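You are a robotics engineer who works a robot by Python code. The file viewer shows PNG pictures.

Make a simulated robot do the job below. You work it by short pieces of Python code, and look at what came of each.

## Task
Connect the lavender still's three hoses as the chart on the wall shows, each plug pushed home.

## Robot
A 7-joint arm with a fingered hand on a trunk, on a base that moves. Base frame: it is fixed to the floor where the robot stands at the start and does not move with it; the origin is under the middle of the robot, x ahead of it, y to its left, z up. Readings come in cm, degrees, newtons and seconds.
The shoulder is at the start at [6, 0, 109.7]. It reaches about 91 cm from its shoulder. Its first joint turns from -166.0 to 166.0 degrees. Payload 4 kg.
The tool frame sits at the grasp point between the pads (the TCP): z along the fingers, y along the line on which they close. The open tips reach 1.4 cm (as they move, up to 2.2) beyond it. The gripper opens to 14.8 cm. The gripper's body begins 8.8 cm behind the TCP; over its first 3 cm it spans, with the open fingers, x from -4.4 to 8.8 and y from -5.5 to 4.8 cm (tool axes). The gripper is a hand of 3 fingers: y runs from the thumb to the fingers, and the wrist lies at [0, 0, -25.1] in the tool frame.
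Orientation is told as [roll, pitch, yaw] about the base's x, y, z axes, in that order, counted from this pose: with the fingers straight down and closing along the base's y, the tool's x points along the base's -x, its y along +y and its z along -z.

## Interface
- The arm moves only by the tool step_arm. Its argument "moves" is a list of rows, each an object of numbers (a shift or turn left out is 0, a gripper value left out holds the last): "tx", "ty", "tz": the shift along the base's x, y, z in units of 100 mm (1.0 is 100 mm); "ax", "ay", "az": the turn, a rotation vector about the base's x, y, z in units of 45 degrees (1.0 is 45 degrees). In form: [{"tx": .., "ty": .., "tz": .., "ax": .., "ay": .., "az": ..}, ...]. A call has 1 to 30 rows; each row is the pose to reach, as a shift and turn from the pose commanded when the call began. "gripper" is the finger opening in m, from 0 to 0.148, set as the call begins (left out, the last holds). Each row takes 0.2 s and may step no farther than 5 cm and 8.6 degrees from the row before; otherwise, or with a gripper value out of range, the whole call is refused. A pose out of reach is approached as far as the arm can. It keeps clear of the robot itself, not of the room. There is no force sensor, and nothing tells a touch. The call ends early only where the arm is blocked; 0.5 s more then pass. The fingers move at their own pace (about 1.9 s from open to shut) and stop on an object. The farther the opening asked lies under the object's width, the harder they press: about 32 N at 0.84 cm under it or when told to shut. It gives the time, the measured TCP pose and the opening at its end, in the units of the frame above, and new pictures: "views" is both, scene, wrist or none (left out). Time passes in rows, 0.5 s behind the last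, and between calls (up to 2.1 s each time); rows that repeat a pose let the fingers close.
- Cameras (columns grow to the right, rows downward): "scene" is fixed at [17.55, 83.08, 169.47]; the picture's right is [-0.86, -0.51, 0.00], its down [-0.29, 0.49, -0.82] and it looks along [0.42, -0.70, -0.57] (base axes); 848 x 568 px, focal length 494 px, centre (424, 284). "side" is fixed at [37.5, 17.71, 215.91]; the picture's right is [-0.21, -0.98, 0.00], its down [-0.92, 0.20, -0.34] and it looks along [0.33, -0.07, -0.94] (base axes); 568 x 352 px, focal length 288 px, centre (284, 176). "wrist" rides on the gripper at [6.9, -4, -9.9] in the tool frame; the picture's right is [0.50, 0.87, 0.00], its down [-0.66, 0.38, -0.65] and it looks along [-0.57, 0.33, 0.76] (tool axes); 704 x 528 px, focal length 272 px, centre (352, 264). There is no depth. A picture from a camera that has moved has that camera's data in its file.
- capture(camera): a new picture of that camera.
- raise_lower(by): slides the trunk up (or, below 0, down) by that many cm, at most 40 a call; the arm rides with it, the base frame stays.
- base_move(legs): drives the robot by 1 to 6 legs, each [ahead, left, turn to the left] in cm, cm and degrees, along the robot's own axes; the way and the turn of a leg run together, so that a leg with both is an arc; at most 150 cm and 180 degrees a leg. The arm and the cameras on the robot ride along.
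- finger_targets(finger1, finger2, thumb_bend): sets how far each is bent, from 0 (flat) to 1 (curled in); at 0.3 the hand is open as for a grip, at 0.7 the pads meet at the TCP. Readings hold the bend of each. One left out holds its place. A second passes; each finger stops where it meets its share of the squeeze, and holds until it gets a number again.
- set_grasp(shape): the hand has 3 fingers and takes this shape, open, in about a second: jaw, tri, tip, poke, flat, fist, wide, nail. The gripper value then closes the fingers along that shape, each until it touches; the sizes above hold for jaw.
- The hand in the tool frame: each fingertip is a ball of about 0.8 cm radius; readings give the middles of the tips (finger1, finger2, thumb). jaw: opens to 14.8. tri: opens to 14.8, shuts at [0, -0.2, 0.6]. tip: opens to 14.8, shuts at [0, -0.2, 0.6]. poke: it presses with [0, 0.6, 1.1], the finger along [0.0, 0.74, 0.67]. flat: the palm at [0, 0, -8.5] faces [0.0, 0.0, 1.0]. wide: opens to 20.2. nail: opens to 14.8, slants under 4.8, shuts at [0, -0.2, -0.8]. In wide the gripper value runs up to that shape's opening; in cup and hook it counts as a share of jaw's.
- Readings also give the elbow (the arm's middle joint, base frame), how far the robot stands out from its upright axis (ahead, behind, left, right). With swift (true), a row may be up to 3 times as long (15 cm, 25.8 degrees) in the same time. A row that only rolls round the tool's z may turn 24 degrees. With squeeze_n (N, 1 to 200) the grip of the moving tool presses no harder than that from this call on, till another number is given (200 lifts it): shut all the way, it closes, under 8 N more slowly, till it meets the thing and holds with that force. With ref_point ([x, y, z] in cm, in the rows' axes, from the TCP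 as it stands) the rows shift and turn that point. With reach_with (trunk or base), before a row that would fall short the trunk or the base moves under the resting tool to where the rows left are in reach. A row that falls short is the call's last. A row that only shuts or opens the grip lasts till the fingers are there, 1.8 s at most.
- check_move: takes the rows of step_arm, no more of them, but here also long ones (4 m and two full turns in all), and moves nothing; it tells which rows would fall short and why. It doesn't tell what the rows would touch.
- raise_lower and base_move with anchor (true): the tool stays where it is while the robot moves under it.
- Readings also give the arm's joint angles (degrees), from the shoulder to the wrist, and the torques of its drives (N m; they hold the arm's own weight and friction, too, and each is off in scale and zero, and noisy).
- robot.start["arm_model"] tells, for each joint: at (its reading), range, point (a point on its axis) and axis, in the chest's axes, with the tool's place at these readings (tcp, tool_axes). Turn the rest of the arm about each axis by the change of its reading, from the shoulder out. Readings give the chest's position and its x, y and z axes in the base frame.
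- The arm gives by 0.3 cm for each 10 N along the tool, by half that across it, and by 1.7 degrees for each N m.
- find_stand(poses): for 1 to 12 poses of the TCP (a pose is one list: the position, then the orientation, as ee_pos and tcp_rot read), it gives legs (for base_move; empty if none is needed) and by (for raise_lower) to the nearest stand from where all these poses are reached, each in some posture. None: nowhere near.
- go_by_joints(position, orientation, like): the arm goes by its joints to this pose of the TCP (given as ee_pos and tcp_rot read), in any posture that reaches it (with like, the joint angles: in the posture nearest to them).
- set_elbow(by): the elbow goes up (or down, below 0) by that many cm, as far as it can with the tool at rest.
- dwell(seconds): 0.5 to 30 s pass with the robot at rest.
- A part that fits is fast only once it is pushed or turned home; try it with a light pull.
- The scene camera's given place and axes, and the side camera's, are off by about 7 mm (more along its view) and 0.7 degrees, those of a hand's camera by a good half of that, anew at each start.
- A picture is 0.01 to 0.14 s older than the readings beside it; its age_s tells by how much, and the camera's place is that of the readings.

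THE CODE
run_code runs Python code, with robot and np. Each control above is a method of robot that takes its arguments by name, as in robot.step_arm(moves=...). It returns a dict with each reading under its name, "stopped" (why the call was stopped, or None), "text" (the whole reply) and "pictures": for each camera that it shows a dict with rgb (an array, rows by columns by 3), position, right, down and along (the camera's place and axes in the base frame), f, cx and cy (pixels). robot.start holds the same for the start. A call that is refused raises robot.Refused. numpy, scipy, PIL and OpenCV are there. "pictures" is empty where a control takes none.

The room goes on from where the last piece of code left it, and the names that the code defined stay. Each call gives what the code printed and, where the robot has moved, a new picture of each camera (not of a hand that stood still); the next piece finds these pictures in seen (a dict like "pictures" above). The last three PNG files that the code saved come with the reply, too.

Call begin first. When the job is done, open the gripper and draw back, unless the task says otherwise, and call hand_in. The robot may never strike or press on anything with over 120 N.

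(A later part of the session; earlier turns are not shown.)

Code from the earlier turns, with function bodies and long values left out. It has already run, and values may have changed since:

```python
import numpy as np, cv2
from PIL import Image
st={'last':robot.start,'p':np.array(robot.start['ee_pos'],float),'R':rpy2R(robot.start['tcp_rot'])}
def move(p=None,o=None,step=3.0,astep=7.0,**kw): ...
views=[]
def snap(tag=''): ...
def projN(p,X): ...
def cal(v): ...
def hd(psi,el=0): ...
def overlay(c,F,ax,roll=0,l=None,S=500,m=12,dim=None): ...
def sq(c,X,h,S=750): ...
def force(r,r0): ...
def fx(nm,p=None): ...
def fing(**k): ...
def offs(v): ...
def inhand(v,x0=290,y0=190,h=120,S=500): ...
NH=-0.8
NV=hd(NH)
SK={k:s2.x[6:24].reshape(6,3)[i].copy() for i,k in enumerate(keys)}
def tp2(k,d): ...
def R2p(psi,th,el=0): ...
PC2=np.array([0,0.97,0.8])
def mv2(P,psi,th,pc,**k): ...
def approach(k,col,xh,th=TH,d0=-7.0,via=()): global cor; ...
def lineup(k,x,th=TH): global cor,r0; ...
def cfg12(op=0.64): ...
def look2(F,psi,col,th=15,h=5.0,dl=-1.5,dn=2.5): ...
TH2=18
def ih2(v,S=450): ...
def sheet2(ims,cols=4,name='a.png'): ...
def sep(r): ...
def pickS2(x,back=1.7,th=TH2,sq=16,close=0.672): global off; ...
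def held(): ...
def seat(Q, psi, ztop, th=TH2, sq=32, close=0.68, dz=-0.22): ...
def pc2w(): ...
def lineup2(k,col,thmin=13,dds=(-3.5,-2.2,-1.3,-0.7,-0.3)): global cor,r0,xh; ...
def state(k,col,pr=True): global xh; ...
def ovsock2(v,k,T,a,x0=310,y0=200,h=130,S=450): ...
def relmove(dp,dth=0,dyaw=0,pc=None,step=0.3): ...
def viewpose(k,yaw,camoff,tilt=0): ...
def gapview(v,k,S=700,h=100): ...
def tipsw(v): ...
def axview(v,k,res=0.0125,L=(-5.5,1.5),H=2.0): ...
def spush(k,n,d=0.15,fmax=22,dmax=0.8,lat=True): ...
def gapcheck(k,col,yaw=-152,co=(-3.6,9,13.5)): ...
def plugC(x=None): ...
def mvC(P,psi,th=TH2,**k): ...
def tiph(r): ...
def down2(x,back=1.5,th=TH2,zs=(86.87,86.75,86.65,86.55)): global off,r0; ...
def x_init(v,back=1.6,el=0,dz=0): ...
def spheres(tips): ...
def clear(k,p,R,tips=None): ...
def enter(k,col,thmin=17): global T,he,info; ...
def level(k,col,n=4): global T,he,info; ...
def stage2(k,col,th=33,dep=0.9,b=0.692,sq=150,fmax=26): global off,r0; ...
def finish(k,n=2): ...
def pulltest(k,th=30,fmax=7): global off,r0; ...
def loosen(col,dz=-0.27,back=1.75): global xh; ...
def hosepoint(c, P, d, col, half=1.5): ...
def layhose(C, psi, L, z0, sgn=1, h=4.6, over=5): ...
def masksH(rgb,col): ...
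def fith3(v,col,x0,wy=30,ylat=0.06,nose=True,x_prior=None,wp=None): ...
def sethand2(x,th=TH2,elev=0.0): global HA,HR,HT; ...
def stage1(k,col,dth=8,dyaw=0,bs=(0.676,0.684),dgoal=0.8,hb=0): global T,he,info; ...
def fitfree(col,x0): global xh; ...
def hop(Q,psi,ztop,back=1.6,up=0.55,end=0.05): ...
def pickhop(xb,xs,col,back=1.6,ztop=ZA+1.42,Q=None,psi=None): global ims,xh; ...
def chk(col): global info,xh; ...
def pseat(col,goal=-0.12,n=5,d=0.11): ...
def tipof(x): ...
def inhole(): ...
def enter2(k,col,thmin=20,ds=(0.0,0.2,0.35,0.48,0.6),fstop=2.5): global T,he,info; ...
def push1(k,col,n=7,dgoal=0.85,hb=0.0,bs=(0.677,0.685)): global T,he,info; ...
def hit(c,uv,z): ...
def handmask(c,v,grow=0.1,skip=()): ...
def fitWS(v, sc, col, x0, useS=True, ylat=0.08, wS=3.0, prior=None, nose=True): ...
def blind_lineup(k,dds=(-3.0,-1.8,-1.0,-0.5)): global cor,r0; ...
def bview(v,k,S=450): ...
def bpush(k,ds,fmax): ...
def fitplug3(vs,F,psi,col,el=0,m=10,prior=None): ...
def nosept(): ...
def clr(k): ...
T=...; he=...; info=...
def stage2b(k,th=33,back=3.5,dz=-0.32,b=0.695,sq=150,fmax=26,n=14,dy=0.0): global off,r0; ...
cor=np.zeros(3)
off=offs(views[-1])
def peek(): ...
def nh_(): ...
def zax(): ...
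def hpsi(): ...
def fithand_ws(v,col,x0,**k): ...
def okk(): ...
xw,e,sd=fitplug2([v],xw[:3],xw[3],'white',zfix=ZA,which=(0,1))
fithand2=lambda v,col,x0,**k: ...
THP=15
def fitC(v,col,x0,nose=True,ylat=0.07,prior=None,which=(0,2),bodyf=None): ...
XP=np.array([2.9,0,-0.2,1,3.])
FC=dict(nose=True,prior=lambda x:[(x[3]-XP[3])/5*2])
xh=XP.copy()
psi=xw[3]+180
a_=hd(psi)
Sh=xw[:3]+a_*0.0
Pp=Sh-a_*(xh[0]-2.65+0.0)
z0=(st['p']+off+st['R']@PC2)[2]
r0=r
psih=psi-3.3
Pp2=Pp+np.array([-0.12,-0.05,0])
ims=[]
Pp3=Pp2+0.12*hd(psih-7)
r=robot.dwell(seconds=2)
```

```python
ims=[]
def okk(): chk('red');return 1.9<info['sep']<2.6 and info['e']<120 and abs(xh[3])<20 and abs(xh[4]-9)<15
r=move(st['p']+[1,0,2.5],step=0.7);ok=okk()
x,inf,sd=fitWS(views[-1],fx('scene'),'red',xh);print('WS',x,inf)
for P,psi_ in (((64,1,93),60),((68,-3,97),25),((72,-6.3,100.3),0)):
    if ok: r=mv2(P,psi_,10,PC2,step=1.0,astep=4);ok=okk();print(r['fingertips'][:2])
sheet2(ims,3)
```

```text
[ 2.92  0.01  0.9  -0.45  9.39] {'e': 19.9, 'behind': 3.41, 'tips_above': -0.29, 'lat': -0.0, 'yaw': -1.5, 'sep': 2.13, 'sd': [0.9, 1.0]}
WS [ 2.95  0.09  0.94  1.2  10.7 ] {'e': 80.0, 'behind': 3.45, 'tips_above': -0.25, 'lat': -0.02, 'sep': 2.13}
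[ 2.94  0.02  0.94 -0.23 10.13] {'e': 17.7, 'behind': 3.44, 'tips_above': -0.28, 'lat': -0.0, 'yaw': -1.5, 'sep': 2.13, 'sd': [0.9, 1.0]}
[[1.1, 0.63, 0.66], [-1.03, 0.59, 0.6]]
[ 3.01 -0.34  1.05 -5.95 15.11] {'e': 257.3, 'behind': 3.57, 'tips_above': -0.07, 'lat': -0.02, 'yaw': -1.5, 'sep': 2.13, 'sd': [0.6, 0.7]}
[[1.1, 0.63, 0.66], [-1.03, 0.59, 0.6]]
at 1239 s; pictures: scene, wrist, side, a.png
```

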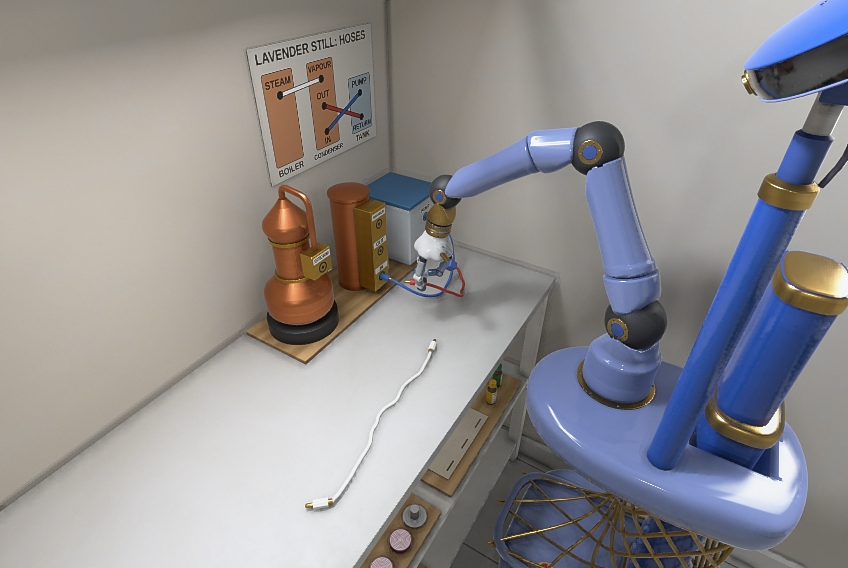

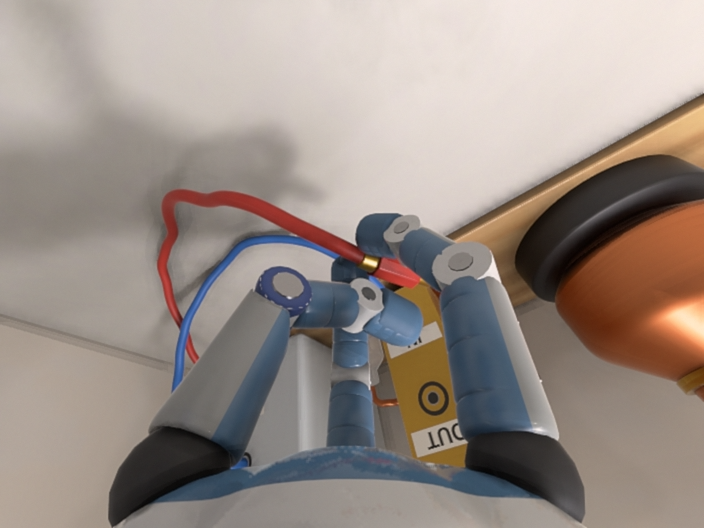

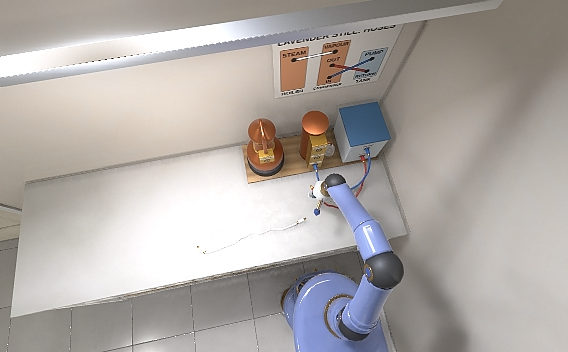

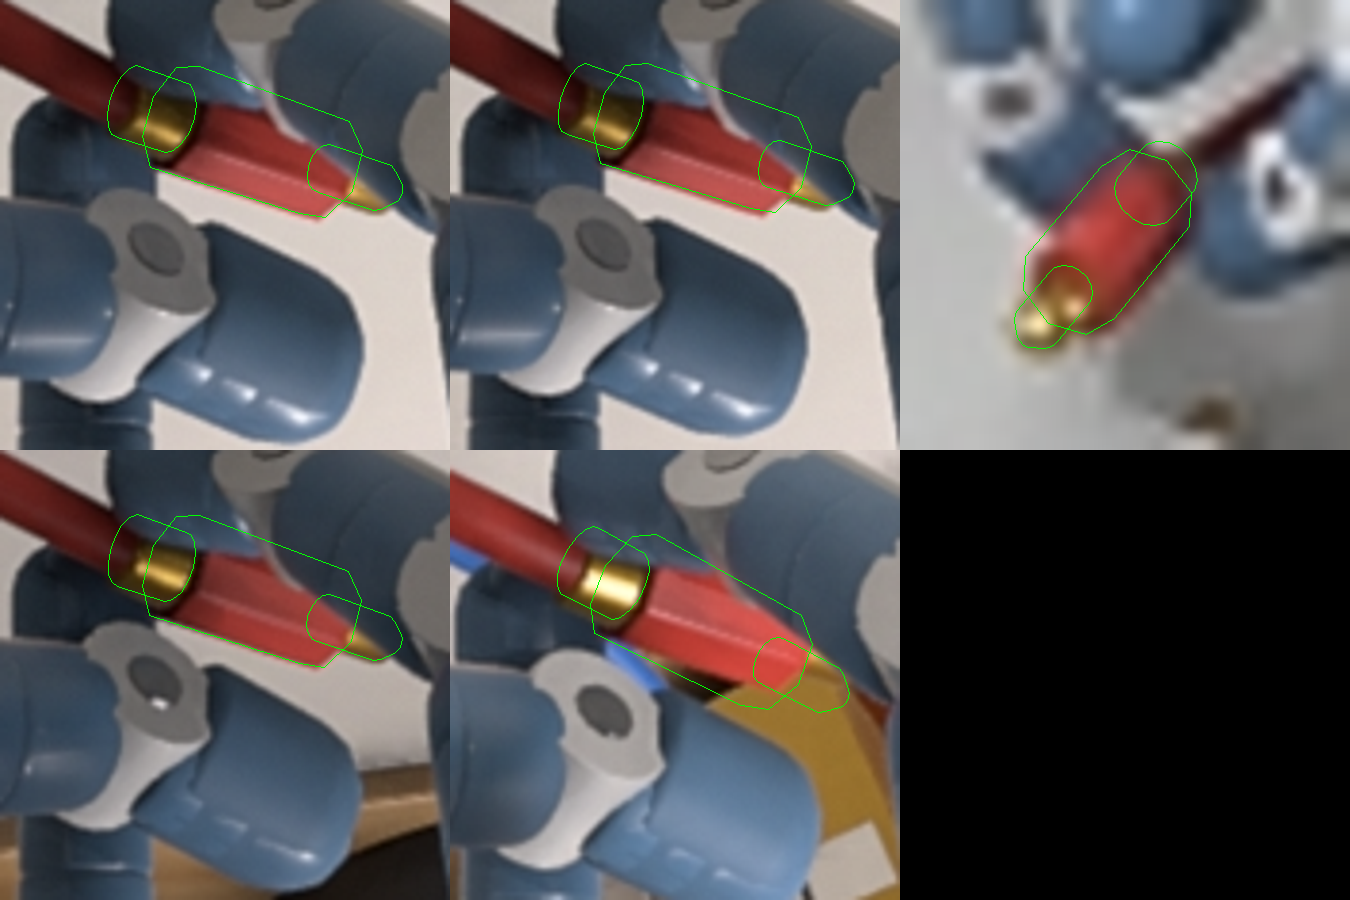

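```python
XP=np.array([2.94,0.04,0.93,0.2,10.0])
FC=dict(nose=False,which=(0,),prior=lambda x:[(x[3]-XP[3])/2.5*2])
for v in views[-3:]:
    print(fitC(v,'red',XP,**FC)[:2])
ims=[];xh=XP.copy();dtip=np.zeros(3)
r=mv2((72,-6.3,100.0),0,9,PC2,step=1.0,astep=4);ok=okk()
def lineupC(k,col,dds=(-3.5,-2.2,-1.3,-0.7,-0.3)):
    global cor,r0,xh
    cor=np.zeros(3);os_=[]
    for dd in dds:
        sethand2(xh)
        r=move(*tp2(k,dd),step=0.7,astep=3);v=snap();xh,info,c=fithand2(v,col,xh)
        R=R2p(0,TH2);Tt=PC2+R.T@(xh[:3]+1.4*hd(xh[3],xh[4]));cc=cal(v);T=cc['tp']+cc['tR']@Tt-SK[k]
        os_.append(offs(v));cor=-np.mean(os_[-3:],0);a=cc['tR']@R.T@hd(xh[3],xh[4])
        print(dd,'tip',T,'head/el',np.degrees([np.arctan2(a[1],a[0]),np.arcsin(a[2])]),xh,info)
        if info['sep']<1.85: print('LOST?');break
    r0=r;print(clr(k))
    im=inhand(v,340,215,130,650);s=5;ph=np.linspace(0,2*np.pi,40);l=np.cross([0,0,1],NV)
    for rad in (0.44,1.3):
        uv=(projN(cc,SK[k]+rad*(np.cos(ph)[:,None]*l+np.sin(ph)[:,None]*np.array([0,0,1.])))-[340,215])*s;cv2.polylines(im,[uv.round().astype(np.int32)],True,(0,255,255),1)
    Image.fromarray(np.hstack([im,overlay(c,xh[:3],hd(xh[3],xh[4]),S=650),sq(fx('scene'),SK[k]-NV*2,20,650)])).save('a.png');return v
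if ok: v=lineupC('OUT','red')
```

```text
(array([ 2.92,  0.02,  0.93, -0.12,  9.99]), {'e': 18.3, 'behind': 3.42, 'tips_above': -0.29, 'lat': -0.0, 'yaw': -1.5, 'sep': 2.13, 'sd': [0.8, 1.1]})
(array([ 2.94,  0.03,  0.95, -0.05, 10.66]), {'e': 16.0, 'behind': 3.45, 'tips_above': -0.27, 'lat': -0.01, 'yaw': -1.5, 'sep': 2.13, 'sd': [0.8, 1.2]})
(array([ 2.93, -0.02,  1.02, -0.84, 11.6 ]), {'e': 49.4, 'behind': 3.45, 'tips_above': -0.28, 'lat': -0.01, 'yaw': -1.5, 'sep': 2.13, 'sd': [0.8, 1.0]})
[ 2.88  0.04  1.08  0.12 12.15] {'e': 18.4, 'behind': 3.41, 'tips_above': -0.31, 'lat': 0.0, 'yaw': -1.5, 'sep': 2.13, 'sd': [0.8, 1.1]}
-3.5 tip [-3.44  0.2  -0.21] head/el [-0.57 -0.49] [ 2.87  0.05  1.06  0.34 11.71] {'e': 15.3, 'behind': 3.4, 'tips_above': -0.32, 'lat': -0.0, 'yaw': -1.5, 'sep': 2.13, 'sd': [0.8, 1.1]}
-2.2 tip [-2.22  0.08  0.07] head/el [-0.56 -0.88] [ 2.88  0.05  1.04  0.39 11.32] {'e': 15.5, 'behind': 3.4, 'tips_above': -0.32, 'lat': -0.0, 'yaw': -1.5, 'sep': 2.13, 'sd': [0.8, 1.1]}
-1.3 tip [-1.46 -0.03 -0.12] head/el [-1.12 -0.27] [ 2.89  0.06  1.03  0.39 11.3 ] {'e': 14.8, 'behind': 3.41, 'tips_above': -0.31, 'lat': -0.0, 'yaw': -1.5, 'sep': 2.13, 'sd': [0.8, 1.0]}
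-0.7 tip [-0.71  0.1  -0.09] head/el [-0.96 -0.13] [ 2.89  0.06  1.03  0.52 11.44] {'e': 13.0, 'behind': 3.41, 'tips_above': -0.31, 'lat': -0.0, 'yaw': -1.5, 'sep': 2.13, 'sd': [0.8, 1.1]}
-0.3 tip [-0.32  0.    0.05] head/el [-0.93 -0.06] [ 2.88  0.06  1.04  0.54 11.5 ] {'e': 10.9, 'behind': 3.41, 'tips_above': -0.31, 'lat': -0.0, 'yaw': -1.5, 'sep': 2.13, 'sd': [0.8, 1.1]}
[(13, 2.09, 0.1), (12, 2.6, 0.0), (2, 3.04, 3.5), (8, 3.12, -3.4)]
at 1245 s; pictures: scene, wrist, side, a.png
```

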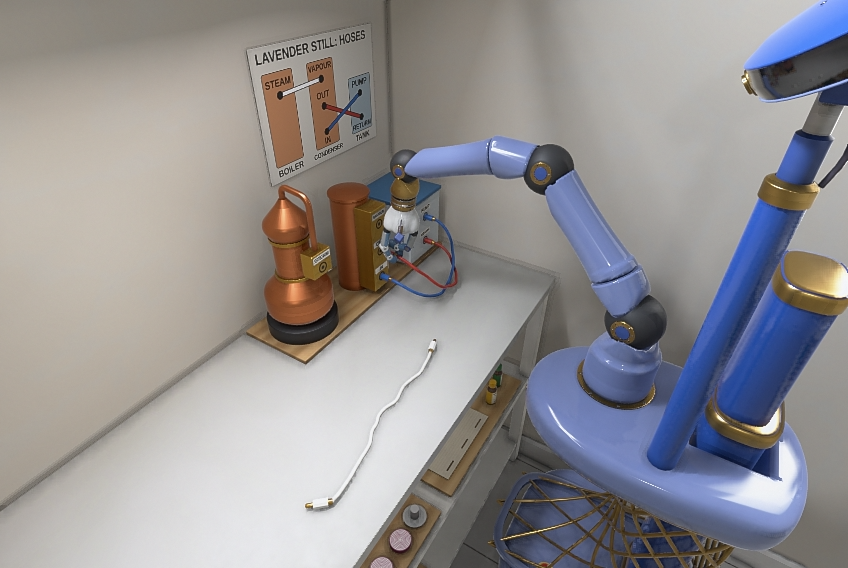

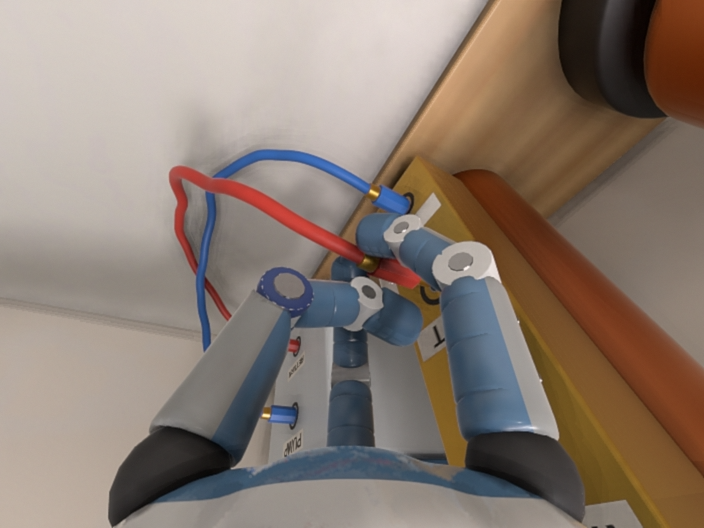

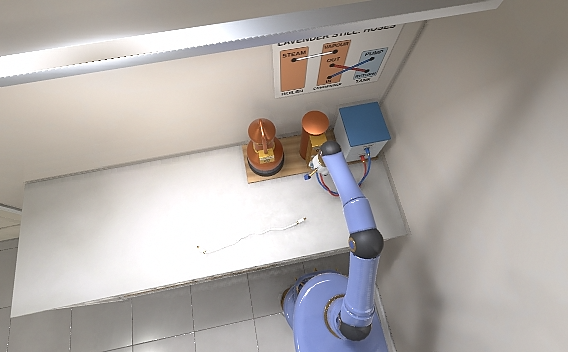

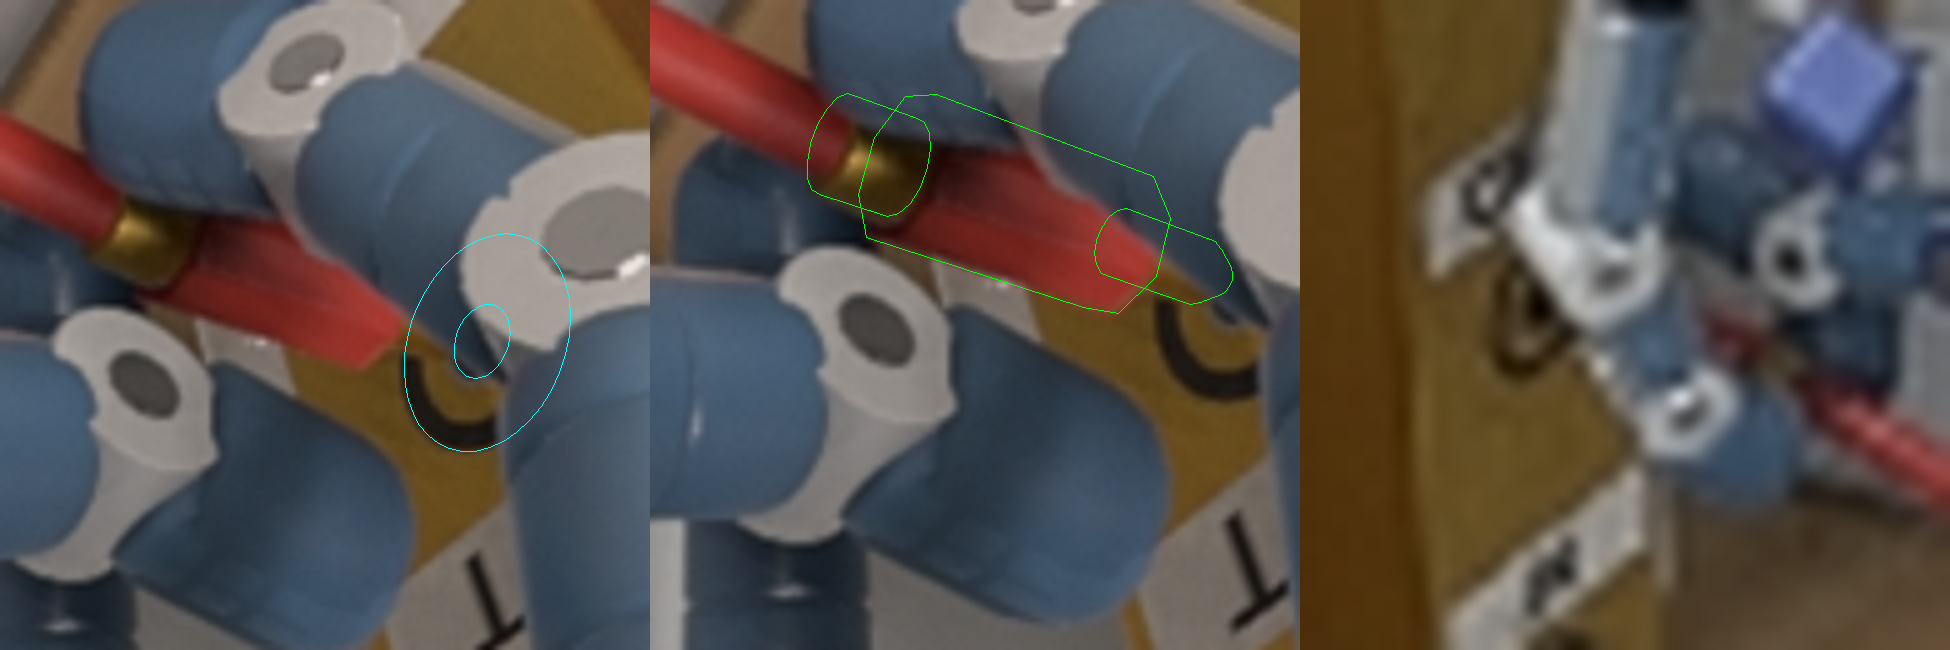

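```python
ims=[]
def enterC(k,col,ds=(0.0,0.2,0.35,0.48,0.6),fstop=2.5):
    global T,he,info
    sethand2(xh);b0=None
    for dd in ds:
        r=move(*tp2(k,dd),step=0.3,astep=3);print(dd,r['fingertips'][:2])
        T,he,info=state(k,col);b0=b0 or xh[0]
        if force(r,r0)@NV>fstop or xh[0]<b0-0.15 or abs(T[2])>0.33 or abs(T[1])>0.35: break
    return inhole()
print(enterC('OUT','red'),xh,clr('OUT'))
sheet2(ims,3)
```

```text
0.0 [[1.1, 0.63, 0.66], [-1.03, 0.59, 0.6]]
  tip [0.05 0.04 0.12] head/el [-0.57  1.02] {'e': 9.9, 'behind': 3.43, 'tips_above': -0.29, 'lat': -0.0, 'yaw': -1.5, 'sep': 2.13, 'sd': [0.8, 1.1]} F [ 0.53 -0.41 -0.65]
0.2 [[1.1, 0.63, 0.66], [-1.03, 0.59, 0.6]]
  tip [0.31 0.01 0.12] head/el [-0.56  0.98] {'e': 9.8, 'behind': 3.43, 'tips_above': -0.29, 'lat': -0.0, 'yaw': -1.5, 'sep': 2.13, 'sd': [0.8, 1.1]} F [ 0.15 -0.11 -0.25]
0.35 [[1.1, 0.63, 0.66], [-1.03, 0.59, 0.6]]
  tip [0.33 0.01 0.06] head/el [-0.66  0.32] {'e': 10.6, 'behind': 3.42, 'tips_above': -0.29, 'lat': -0.0, 'yaw': -1.5, 'sep': 2.13, 'sd': [0.8, 1.1]} F [-0.16 -0.03  0.65]
0.48 [[1.19, 0.52, 0.55], [-0.98, 0.51, 0.63]]
  tip [ 0.4  -0.11  0.01] head/el [-1.12 -1.04] {'e': 14.4, 'behind': 3.37, 'tips_above': -0.35, 'lat': -0.01, 'yaw': 0.4, 'sep': 2.17, 'sd': [0.8, 1.1]} F [ 2.37 -0.43 -0.07]
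0.6 [[1.19, 0.52, 0.55], [-1.01, 0.34, 0.55]]
  tip [0.47 0.02 0.06] head/el [-1.49 -1.94] {'e': 13.5, 'behind': 3.44, 'tips_above': -0.33, 'lat': -0.01, 'yaw': -4.4, 'sep': 2.21, 'sd': [0.8, 1.0]} F [ 2.6  -0.26 -0.07]
True [ 2.74  0.08  0.97 -0.01  9.57] [(13, 1.13, 0.1), (12, 1.66, 0.0), (2, 2.15, 3.5), (8, 2.3, -3.4)]
at 1249 s; pictures: scene, wrist, side, a.png
```

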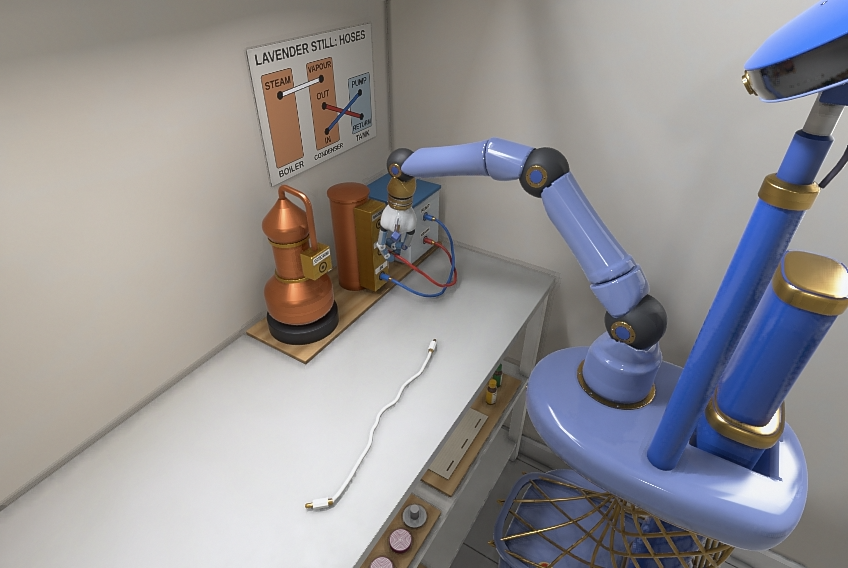

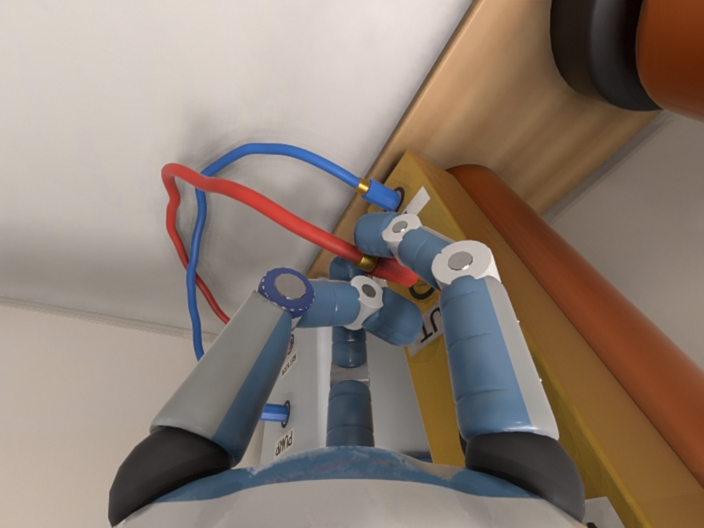

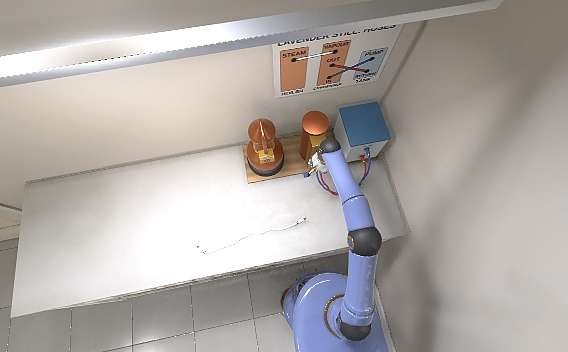

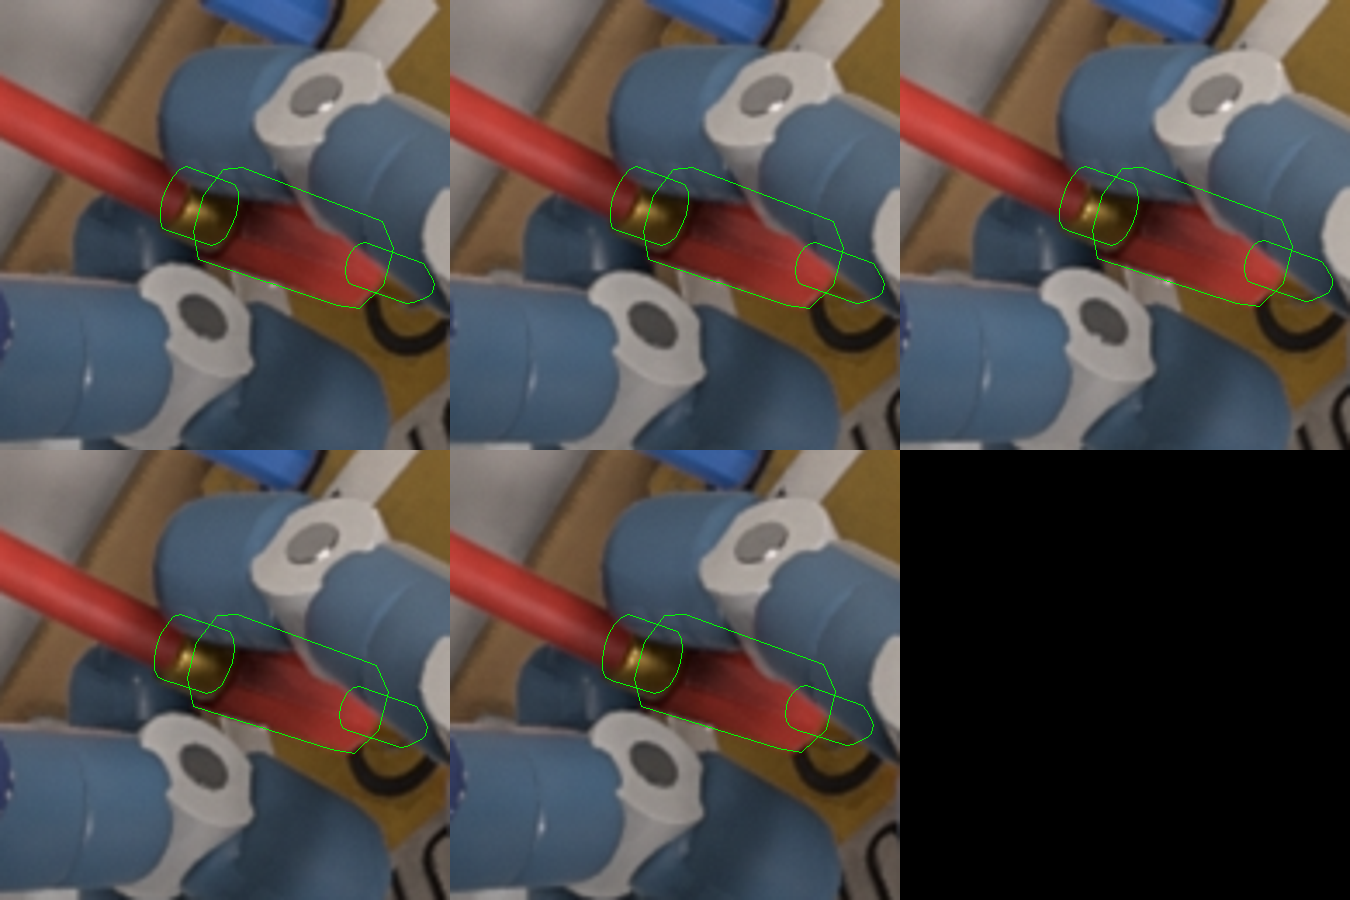

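```python
ims=[]
def pushC(k,col,n=6,dgoal=0.92,dth=1.0,fmax=13,d=0.14):
    global T,he,info
    for i in range(n):
        dy=np.clip(np.radians(he[0]-NH)*4*0.3,-0.05,0.05);dz=np.clip(np.radians(he[1])*4*0.35,-0.06,0.06)
        r=relmove(NV*d+[0,dy,dz],dth=dth);T,he,info=state(k,col);cl=clr(k);print('   ',xh,r['fingertips'][:2],cl[:2])
        if not inhole() or abs(he[1])>10 or info['e']>150 or info['tips_above']<-0.55 or info['tips_above']>0.15 or abs(info['yaw'])>18: print('guard');return False
        if np.linalg.norm(force(r,r0))>fmax or info['behind']<2.75 or T[0]>dgoal or cl[0][1]<0.4: break
    return True
print(pushC('OUT','red',n=5))
sheet2(ims,3)
```

```text
tip [ 0.49 -0.01  0.09] head/el [-0.99 -1.32] {'e': 11.5, 'behind': 3.49, 'tips_above': -0.34, 'lat': -0.01, 'yaw': -1.6, 'sep': 2.19, 'sd': [0.8, 1.0]} F [ 2.26 -0.77  0.16]
    [2.74 0.1  0.96 0.37 9.45] [[1.18, 0.4, 0.56], [-1.01, 0.34, 0.55]] [(13, 1.29, 0.0), (12, 1.69, -0.0)]
  tip [ 0.54 -0.02  0.09] head/el [-0.88 -1.32] {'e': 11.3, 'behind': 3.3, 'tips_above': -0.34, 'lat': -0.0, 'yaw': -0.6, 'sep': 2.15, 'sd': [0.8, 1.1]} F [ 4.85 -0.47 -0.02]
    [2.59 0.13 0.91 0.53 8.37] [[1.18, 0.4, 0.56], [-0.97, 0.4, 0.49]] [(13, 1.26, 0.0), (12, 1.55, -0.1)]
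  tip [ 0.56 -0.08  0.12] head/el [-0.96 -0.34] {'e': 11.2, 'behind': 3.3, 'tips_above': -0.34, 'lat': -0.0, 'yaw': 3.1, 'sep': 2.16, 'sd': [0.8, 1.1]} F [ 5.65 -0.31  0.05]
    [2.52 0.13 0.9  0.45 8.29] [[1.19, 0.27, 0.51], [-0.97, 0.4, 0.49]] [(13, 1.35, -0.1), (12, 1.52, -0.1)]
  tip [ 0.78 -0.05  0.1 ] head/el [-1.1  -0.63] {'e': 11.1, 'behind': 3.35, 'tips_above': -0.36, 'lat': -0.0, 'yaw': 0.4, 'sep': 2.17, 'sd': [0.9, 1.0]} F [ 5.65 -0.37 -0.96]
    [2.53 0.12 0.83 0.35 7.02] [[1.19, 0.27, 0.51], [-0.98, 0.29, 0.5]] [(13, 1.32, -0.0), (12, 1.37, -0.1)]
  tip [ 0.76 -0.12  0.04] head/el [-0.87  0.04] {'e': 11.6, 'behind': 3.34, 'tips_above': -0.35, 'lat': -0.0, 'yaw': 0.4, 'sep': 2.17, 'sd': [0.9, 1.1]} F [ 4.76 -0.81 -0.41]
    [2.53 0.14 0.82 0.64 6.78] [[1.19, 0.27, 0.51], [-0.98, 0.29, 0.5]] [(12, 1.45, -0.2), (13, 1.51, -0.1)]
True
at 1252 s; pictures: scene, wrist, side, a.png
```

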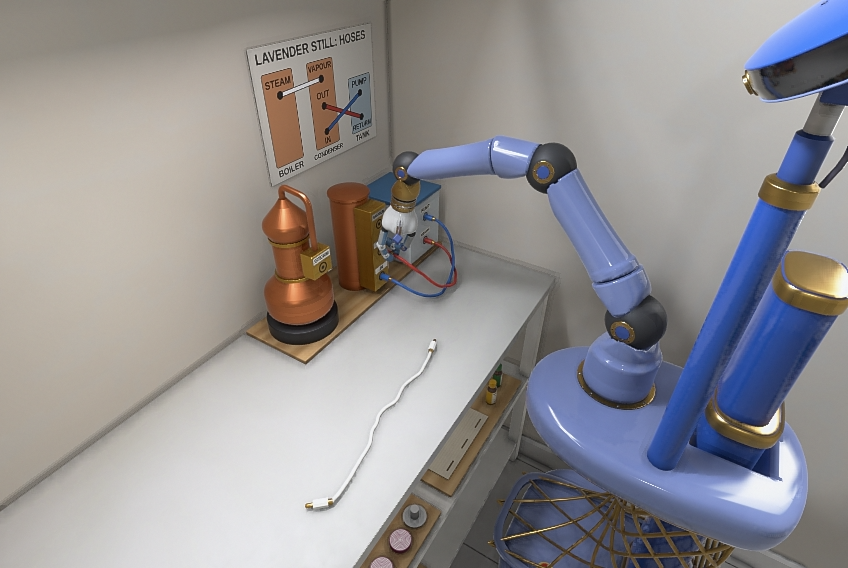

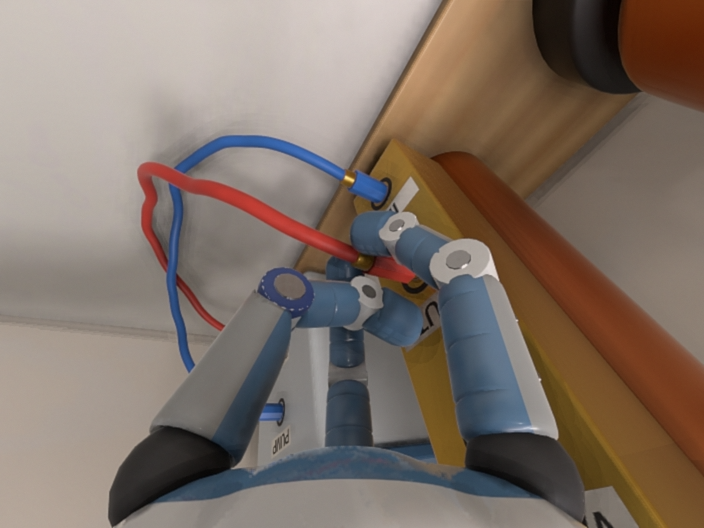

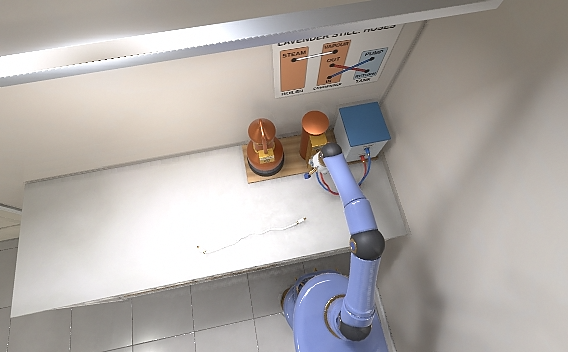

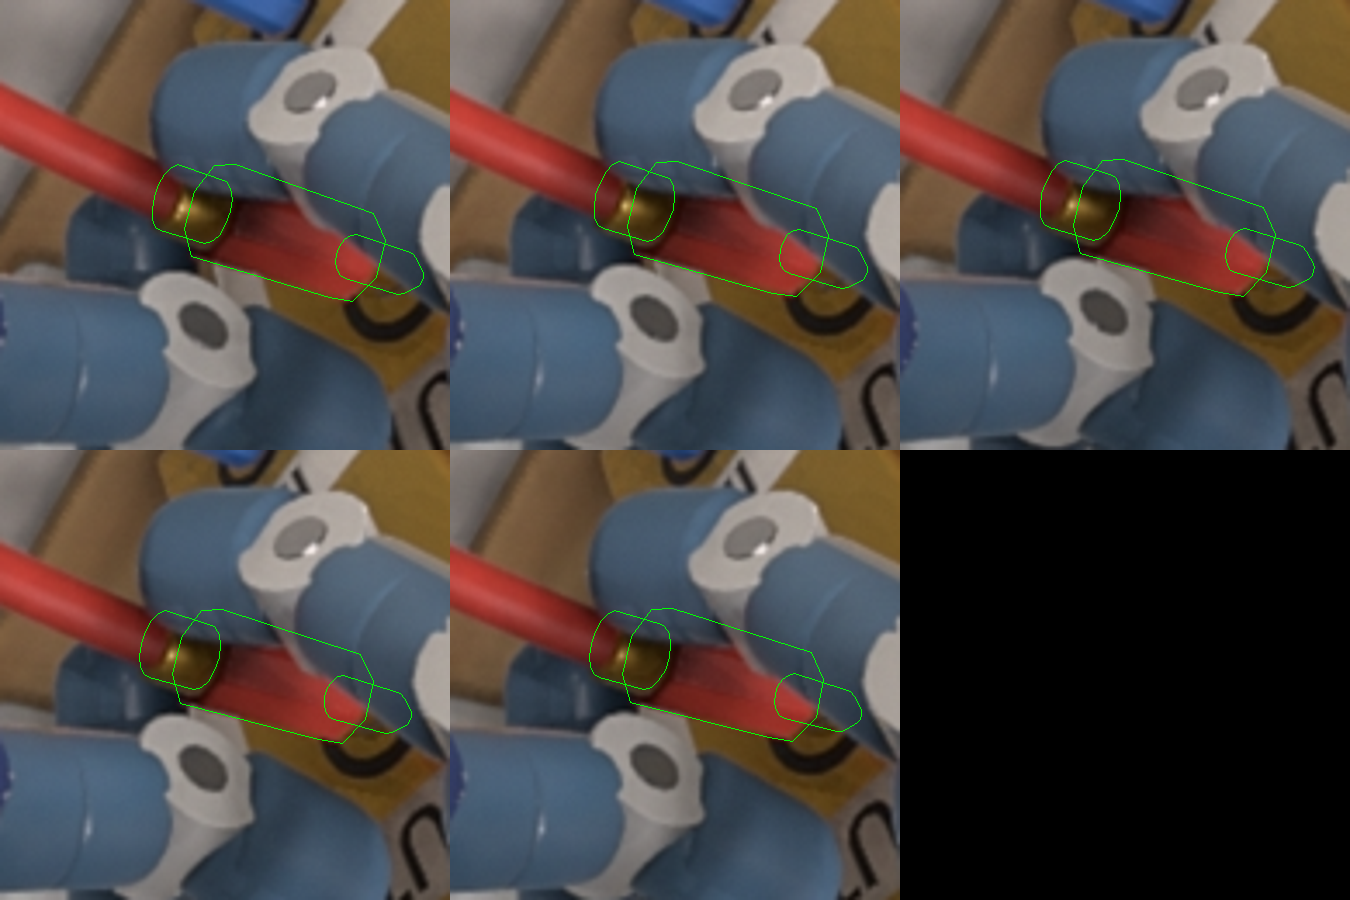

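```python
ims=[]
print(pushC('OUT','red',n=8,dgoal=1.45,dth=1.5,fmax=16))
sheet2(ims,4)
```

```text
tip [ 0.96 -0.06  0.1 ] head/el [-1.41  0.26] {'e': 13.4, 'behind': 3.33, 'tips_above': -0.35, 'lat': -0.0, 'yaw': 0.4, 'sep': 2.17, 'sd': [0.8, 1.0]} F [ 5.89 -0.43 -0.32]
    [2.53 0.1  0.74 0.04 5.6 ] [[1.19, 0.27, 0.51], [-0.98, 0.29, 0.5]] [(12, 1.34, -0.1), (13, 1.57, 0.0)]
  tip [ 0.93 -0.09  0.11] head/el [-1.51  0.39] {'e': 12.7, 'behind': 3.33, 'tips_above': -0.37, 'lat': -0.01, 'yaw': 3.9, 'sep': 2.14, 'sd': [0.9, 1.0]} F [ 8.24 -0.2  -1.05]
    [ 2.48  0.08  0.64 -0.02  4.05] [[1.15, 0.13, 0.52], [-0.98, 0.29, 0.5]] [(12, 1.41, -0.1), (13, 1.8, 0.0)]
  tip [ 0.92 -0.11  0.14] head/el [-1.66 -0.78] {'e': 15.0, 'behind': 3.27, 'tips_above': -0.33, 'lat': -0.0, 'yaw': 3.7, 'sep': 2.26, 'sd': [0.8, 0.9]} F [ 9.65 -0.26 -0.97]
    [ 2.38  0.1   0.53 -0.17  1.57] [[1.24, 0.11, 0.34], [-1.01, 0.21, 0.5]] [(12, 1.4, -0.1), (13, 1.96, -0.0)]
  tip [ 0.94 -0.15  0.1 ] head/el [-1.91  0.29] {'e': 17.1, 'behind': 3.26, 'tips_above': -0.33, 'lat': -0.01, 'yaw': 3.7, 'sep': 2.26, 'sd': [0.8, 1.0]} F [11.64 -0.95 -2.41]
    [ 2.36  0.09  0.52 -0.36  1.35] [[1.24, 0.11, 0.34], [-1.01, 0.21, 0.5]] [(12, 1.46, -0.1), (7, 2.15, -2.4)]
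  tip [ 0.98 -0.19  0.16] head/el [-1.92 -0.07] {'e': 23.9, 'behind': 3.26, 'tips_above': -0.32, 'lat': -0.0, 'yaw': -0.8, 'sep': 2.27, 'sd': [0.8, 1.0]} F [12.08 -0.77 -1.76]
    [ 2.29  0.08  0.39 -0.41 -0.61] [[1.24, 0.11, 0.34], [-1.03, 0.04, 0.45]] [(12, 1.45, -0.1), (1, 2.1, 2.4)]
  tip [ 0.91 -0.21  0.06] head/el [-1.28  1.56] {'e': 35.6, 'behind': 2.64, 'tips_above': -0.42, 'lat': -0.0, 'yaw': 13.5, 'sep': 2.59, 'sd': [0.9, 1.1]} F [14.36 -1.48 -3.38]
    [ 2.12  0.01  0.33  0.23 -0.54] [[1.26, 0.17, 0.6], [-1.26, 0.74, 0.81]] [(7, 1.51, -2.7), (12, 1.55, -0.1)]
True
at 1256 s; pictures: scene, wrist, side, a.png
```

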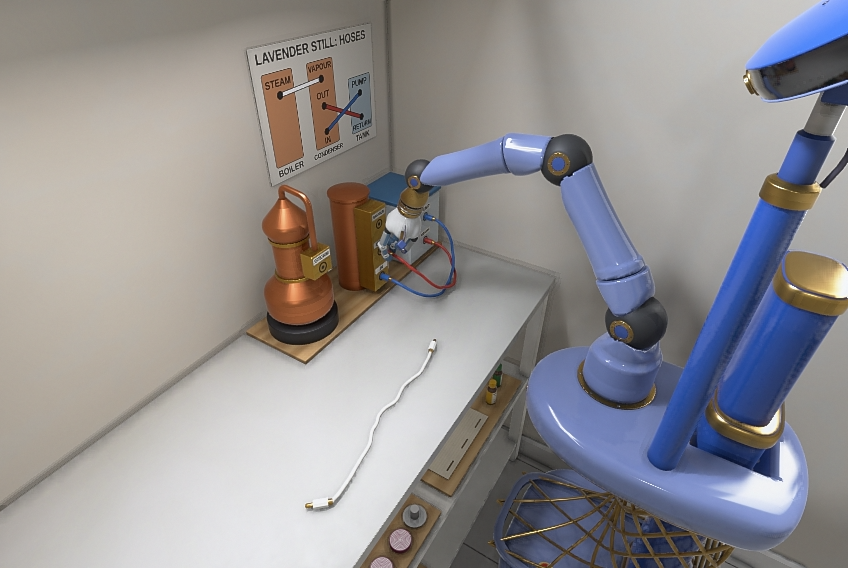

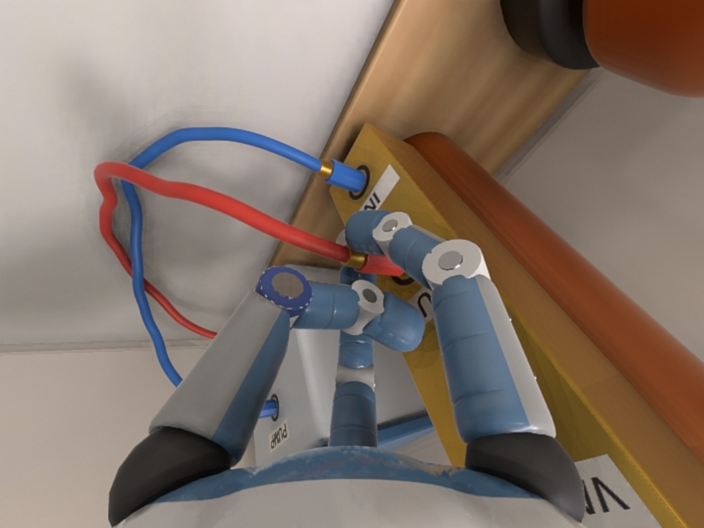

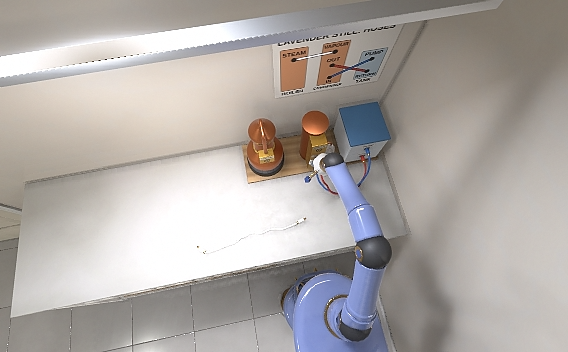

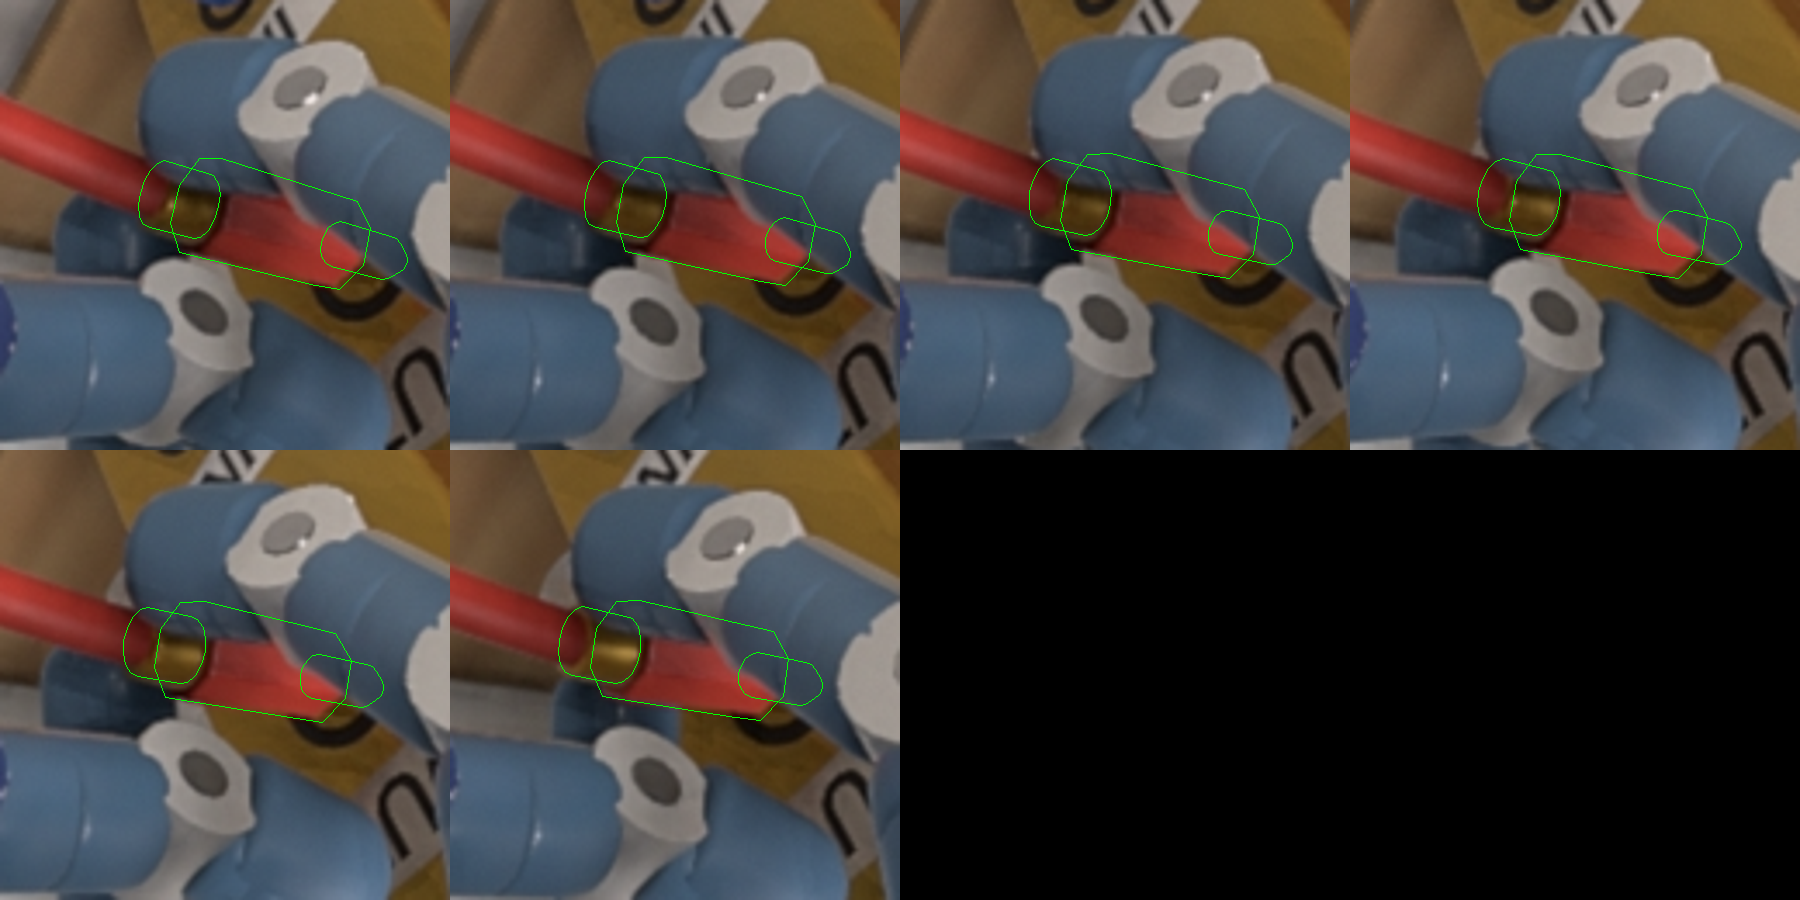

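```python
def unload(k):
    for i in range(6):
        r=relmove(-NV*0.2);F=force(r,r0);print(F)
        if F@NV<3.5: break
    r=fing(finger1=0.65,finger2=0.65);r=relmove(-NV*0.5);r=fing(finger1=0.633,finger2=0.633,thumb_bend=0.96);v=snap();print(r['fingertips'][:2],force(r,r0),clr(k));return v
v1=unload('OUT')
vs=stage2b('OUT',back=3.47,dz=-0.28,fmax=33,n=16)
sheet2([inhand(v,310,205,120,300) for v in [v1]+vs],6)
```

```text
[10.02 -1.29 -1.35]
[ 9.   -1.24 -2.97]
[ 9.24 -1.79 -2.24]
[ 7.57 -1.66 -2.26]
[ 6.93 -1.63 -2.28]
[ 2.29 -0.95 -3.37]
[[1.83, 0.98, 0.52], [-1.76, 0.99, 0.62]] [ 4.41 -0.26 -4.64] [(1, 2.6, 2.9), (7, 2.65, -3.2), (12, 2.85, -0.2), (4, 2.86, 3.3)]
[0.68, 0.68, 0.98] [[1.02, 0.36, 0.71], [-1.01, 0.42, 0.63]] [[-3.84  1.06 -0.55]
 [-3.85 -0.97 -0.46]] [-0.48 -0.36 -2.04]
0 tips [-3.81 -3.82] [ 0.04 -0.48] sep 2.03 F [-1.08 -0.07  0.53] lag -0.06 None
1 tips [-3.81 -3.8 ] [-0.02 -0.47] sep 2.0 F [ 0.16  0.43 -0.32] lag 0.01 None
2 tips [-3.79 -3.88] [ 0.02 -0.6 ] sep 2.11 F [ 4.42 -0.49 -1.44] lag 0.20 None
3 tips [-3.8  -3.74] [ 0.  -0.6] sep 2.08 F [ 4.88 -0.17 -0.22] lag 0.20 None
4 tips [-3.68 -3.67] [ 0.06 -0.44] sep 2.26 F [ 9.67 -0.39  1.04] lag 0.48 None
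5 tips [-3.58 -3.53] [ 0.09 -0.63] sep 2.18 F [ 4.34 -0.29 -4.3 ] lag 0.09 None
6 tips [-3.33 -3.42] [ 0.1  -0.29] sep 2.09 F [16.22 -0.29  1.07] lag 0.47 None
7 tips [-3.14 -3.11] [ 0.07 -0.55] sep 2.09 F [ 7.16 -1.15 -0.05] lag 0.13 None
8 tips [-3.1  -2.97] [ 0.14 -0.55] sep 2.22 F [10.36  0.13  0.12] lag 0.15 None
9 tips [-2.83 -2.79] [ 0.1  -0.52] sep 2.16 F [ 9.02 -0.76  0.74] lag 0.12 None
at 1275 s; pictures: scene, wrist, side, a.png
```

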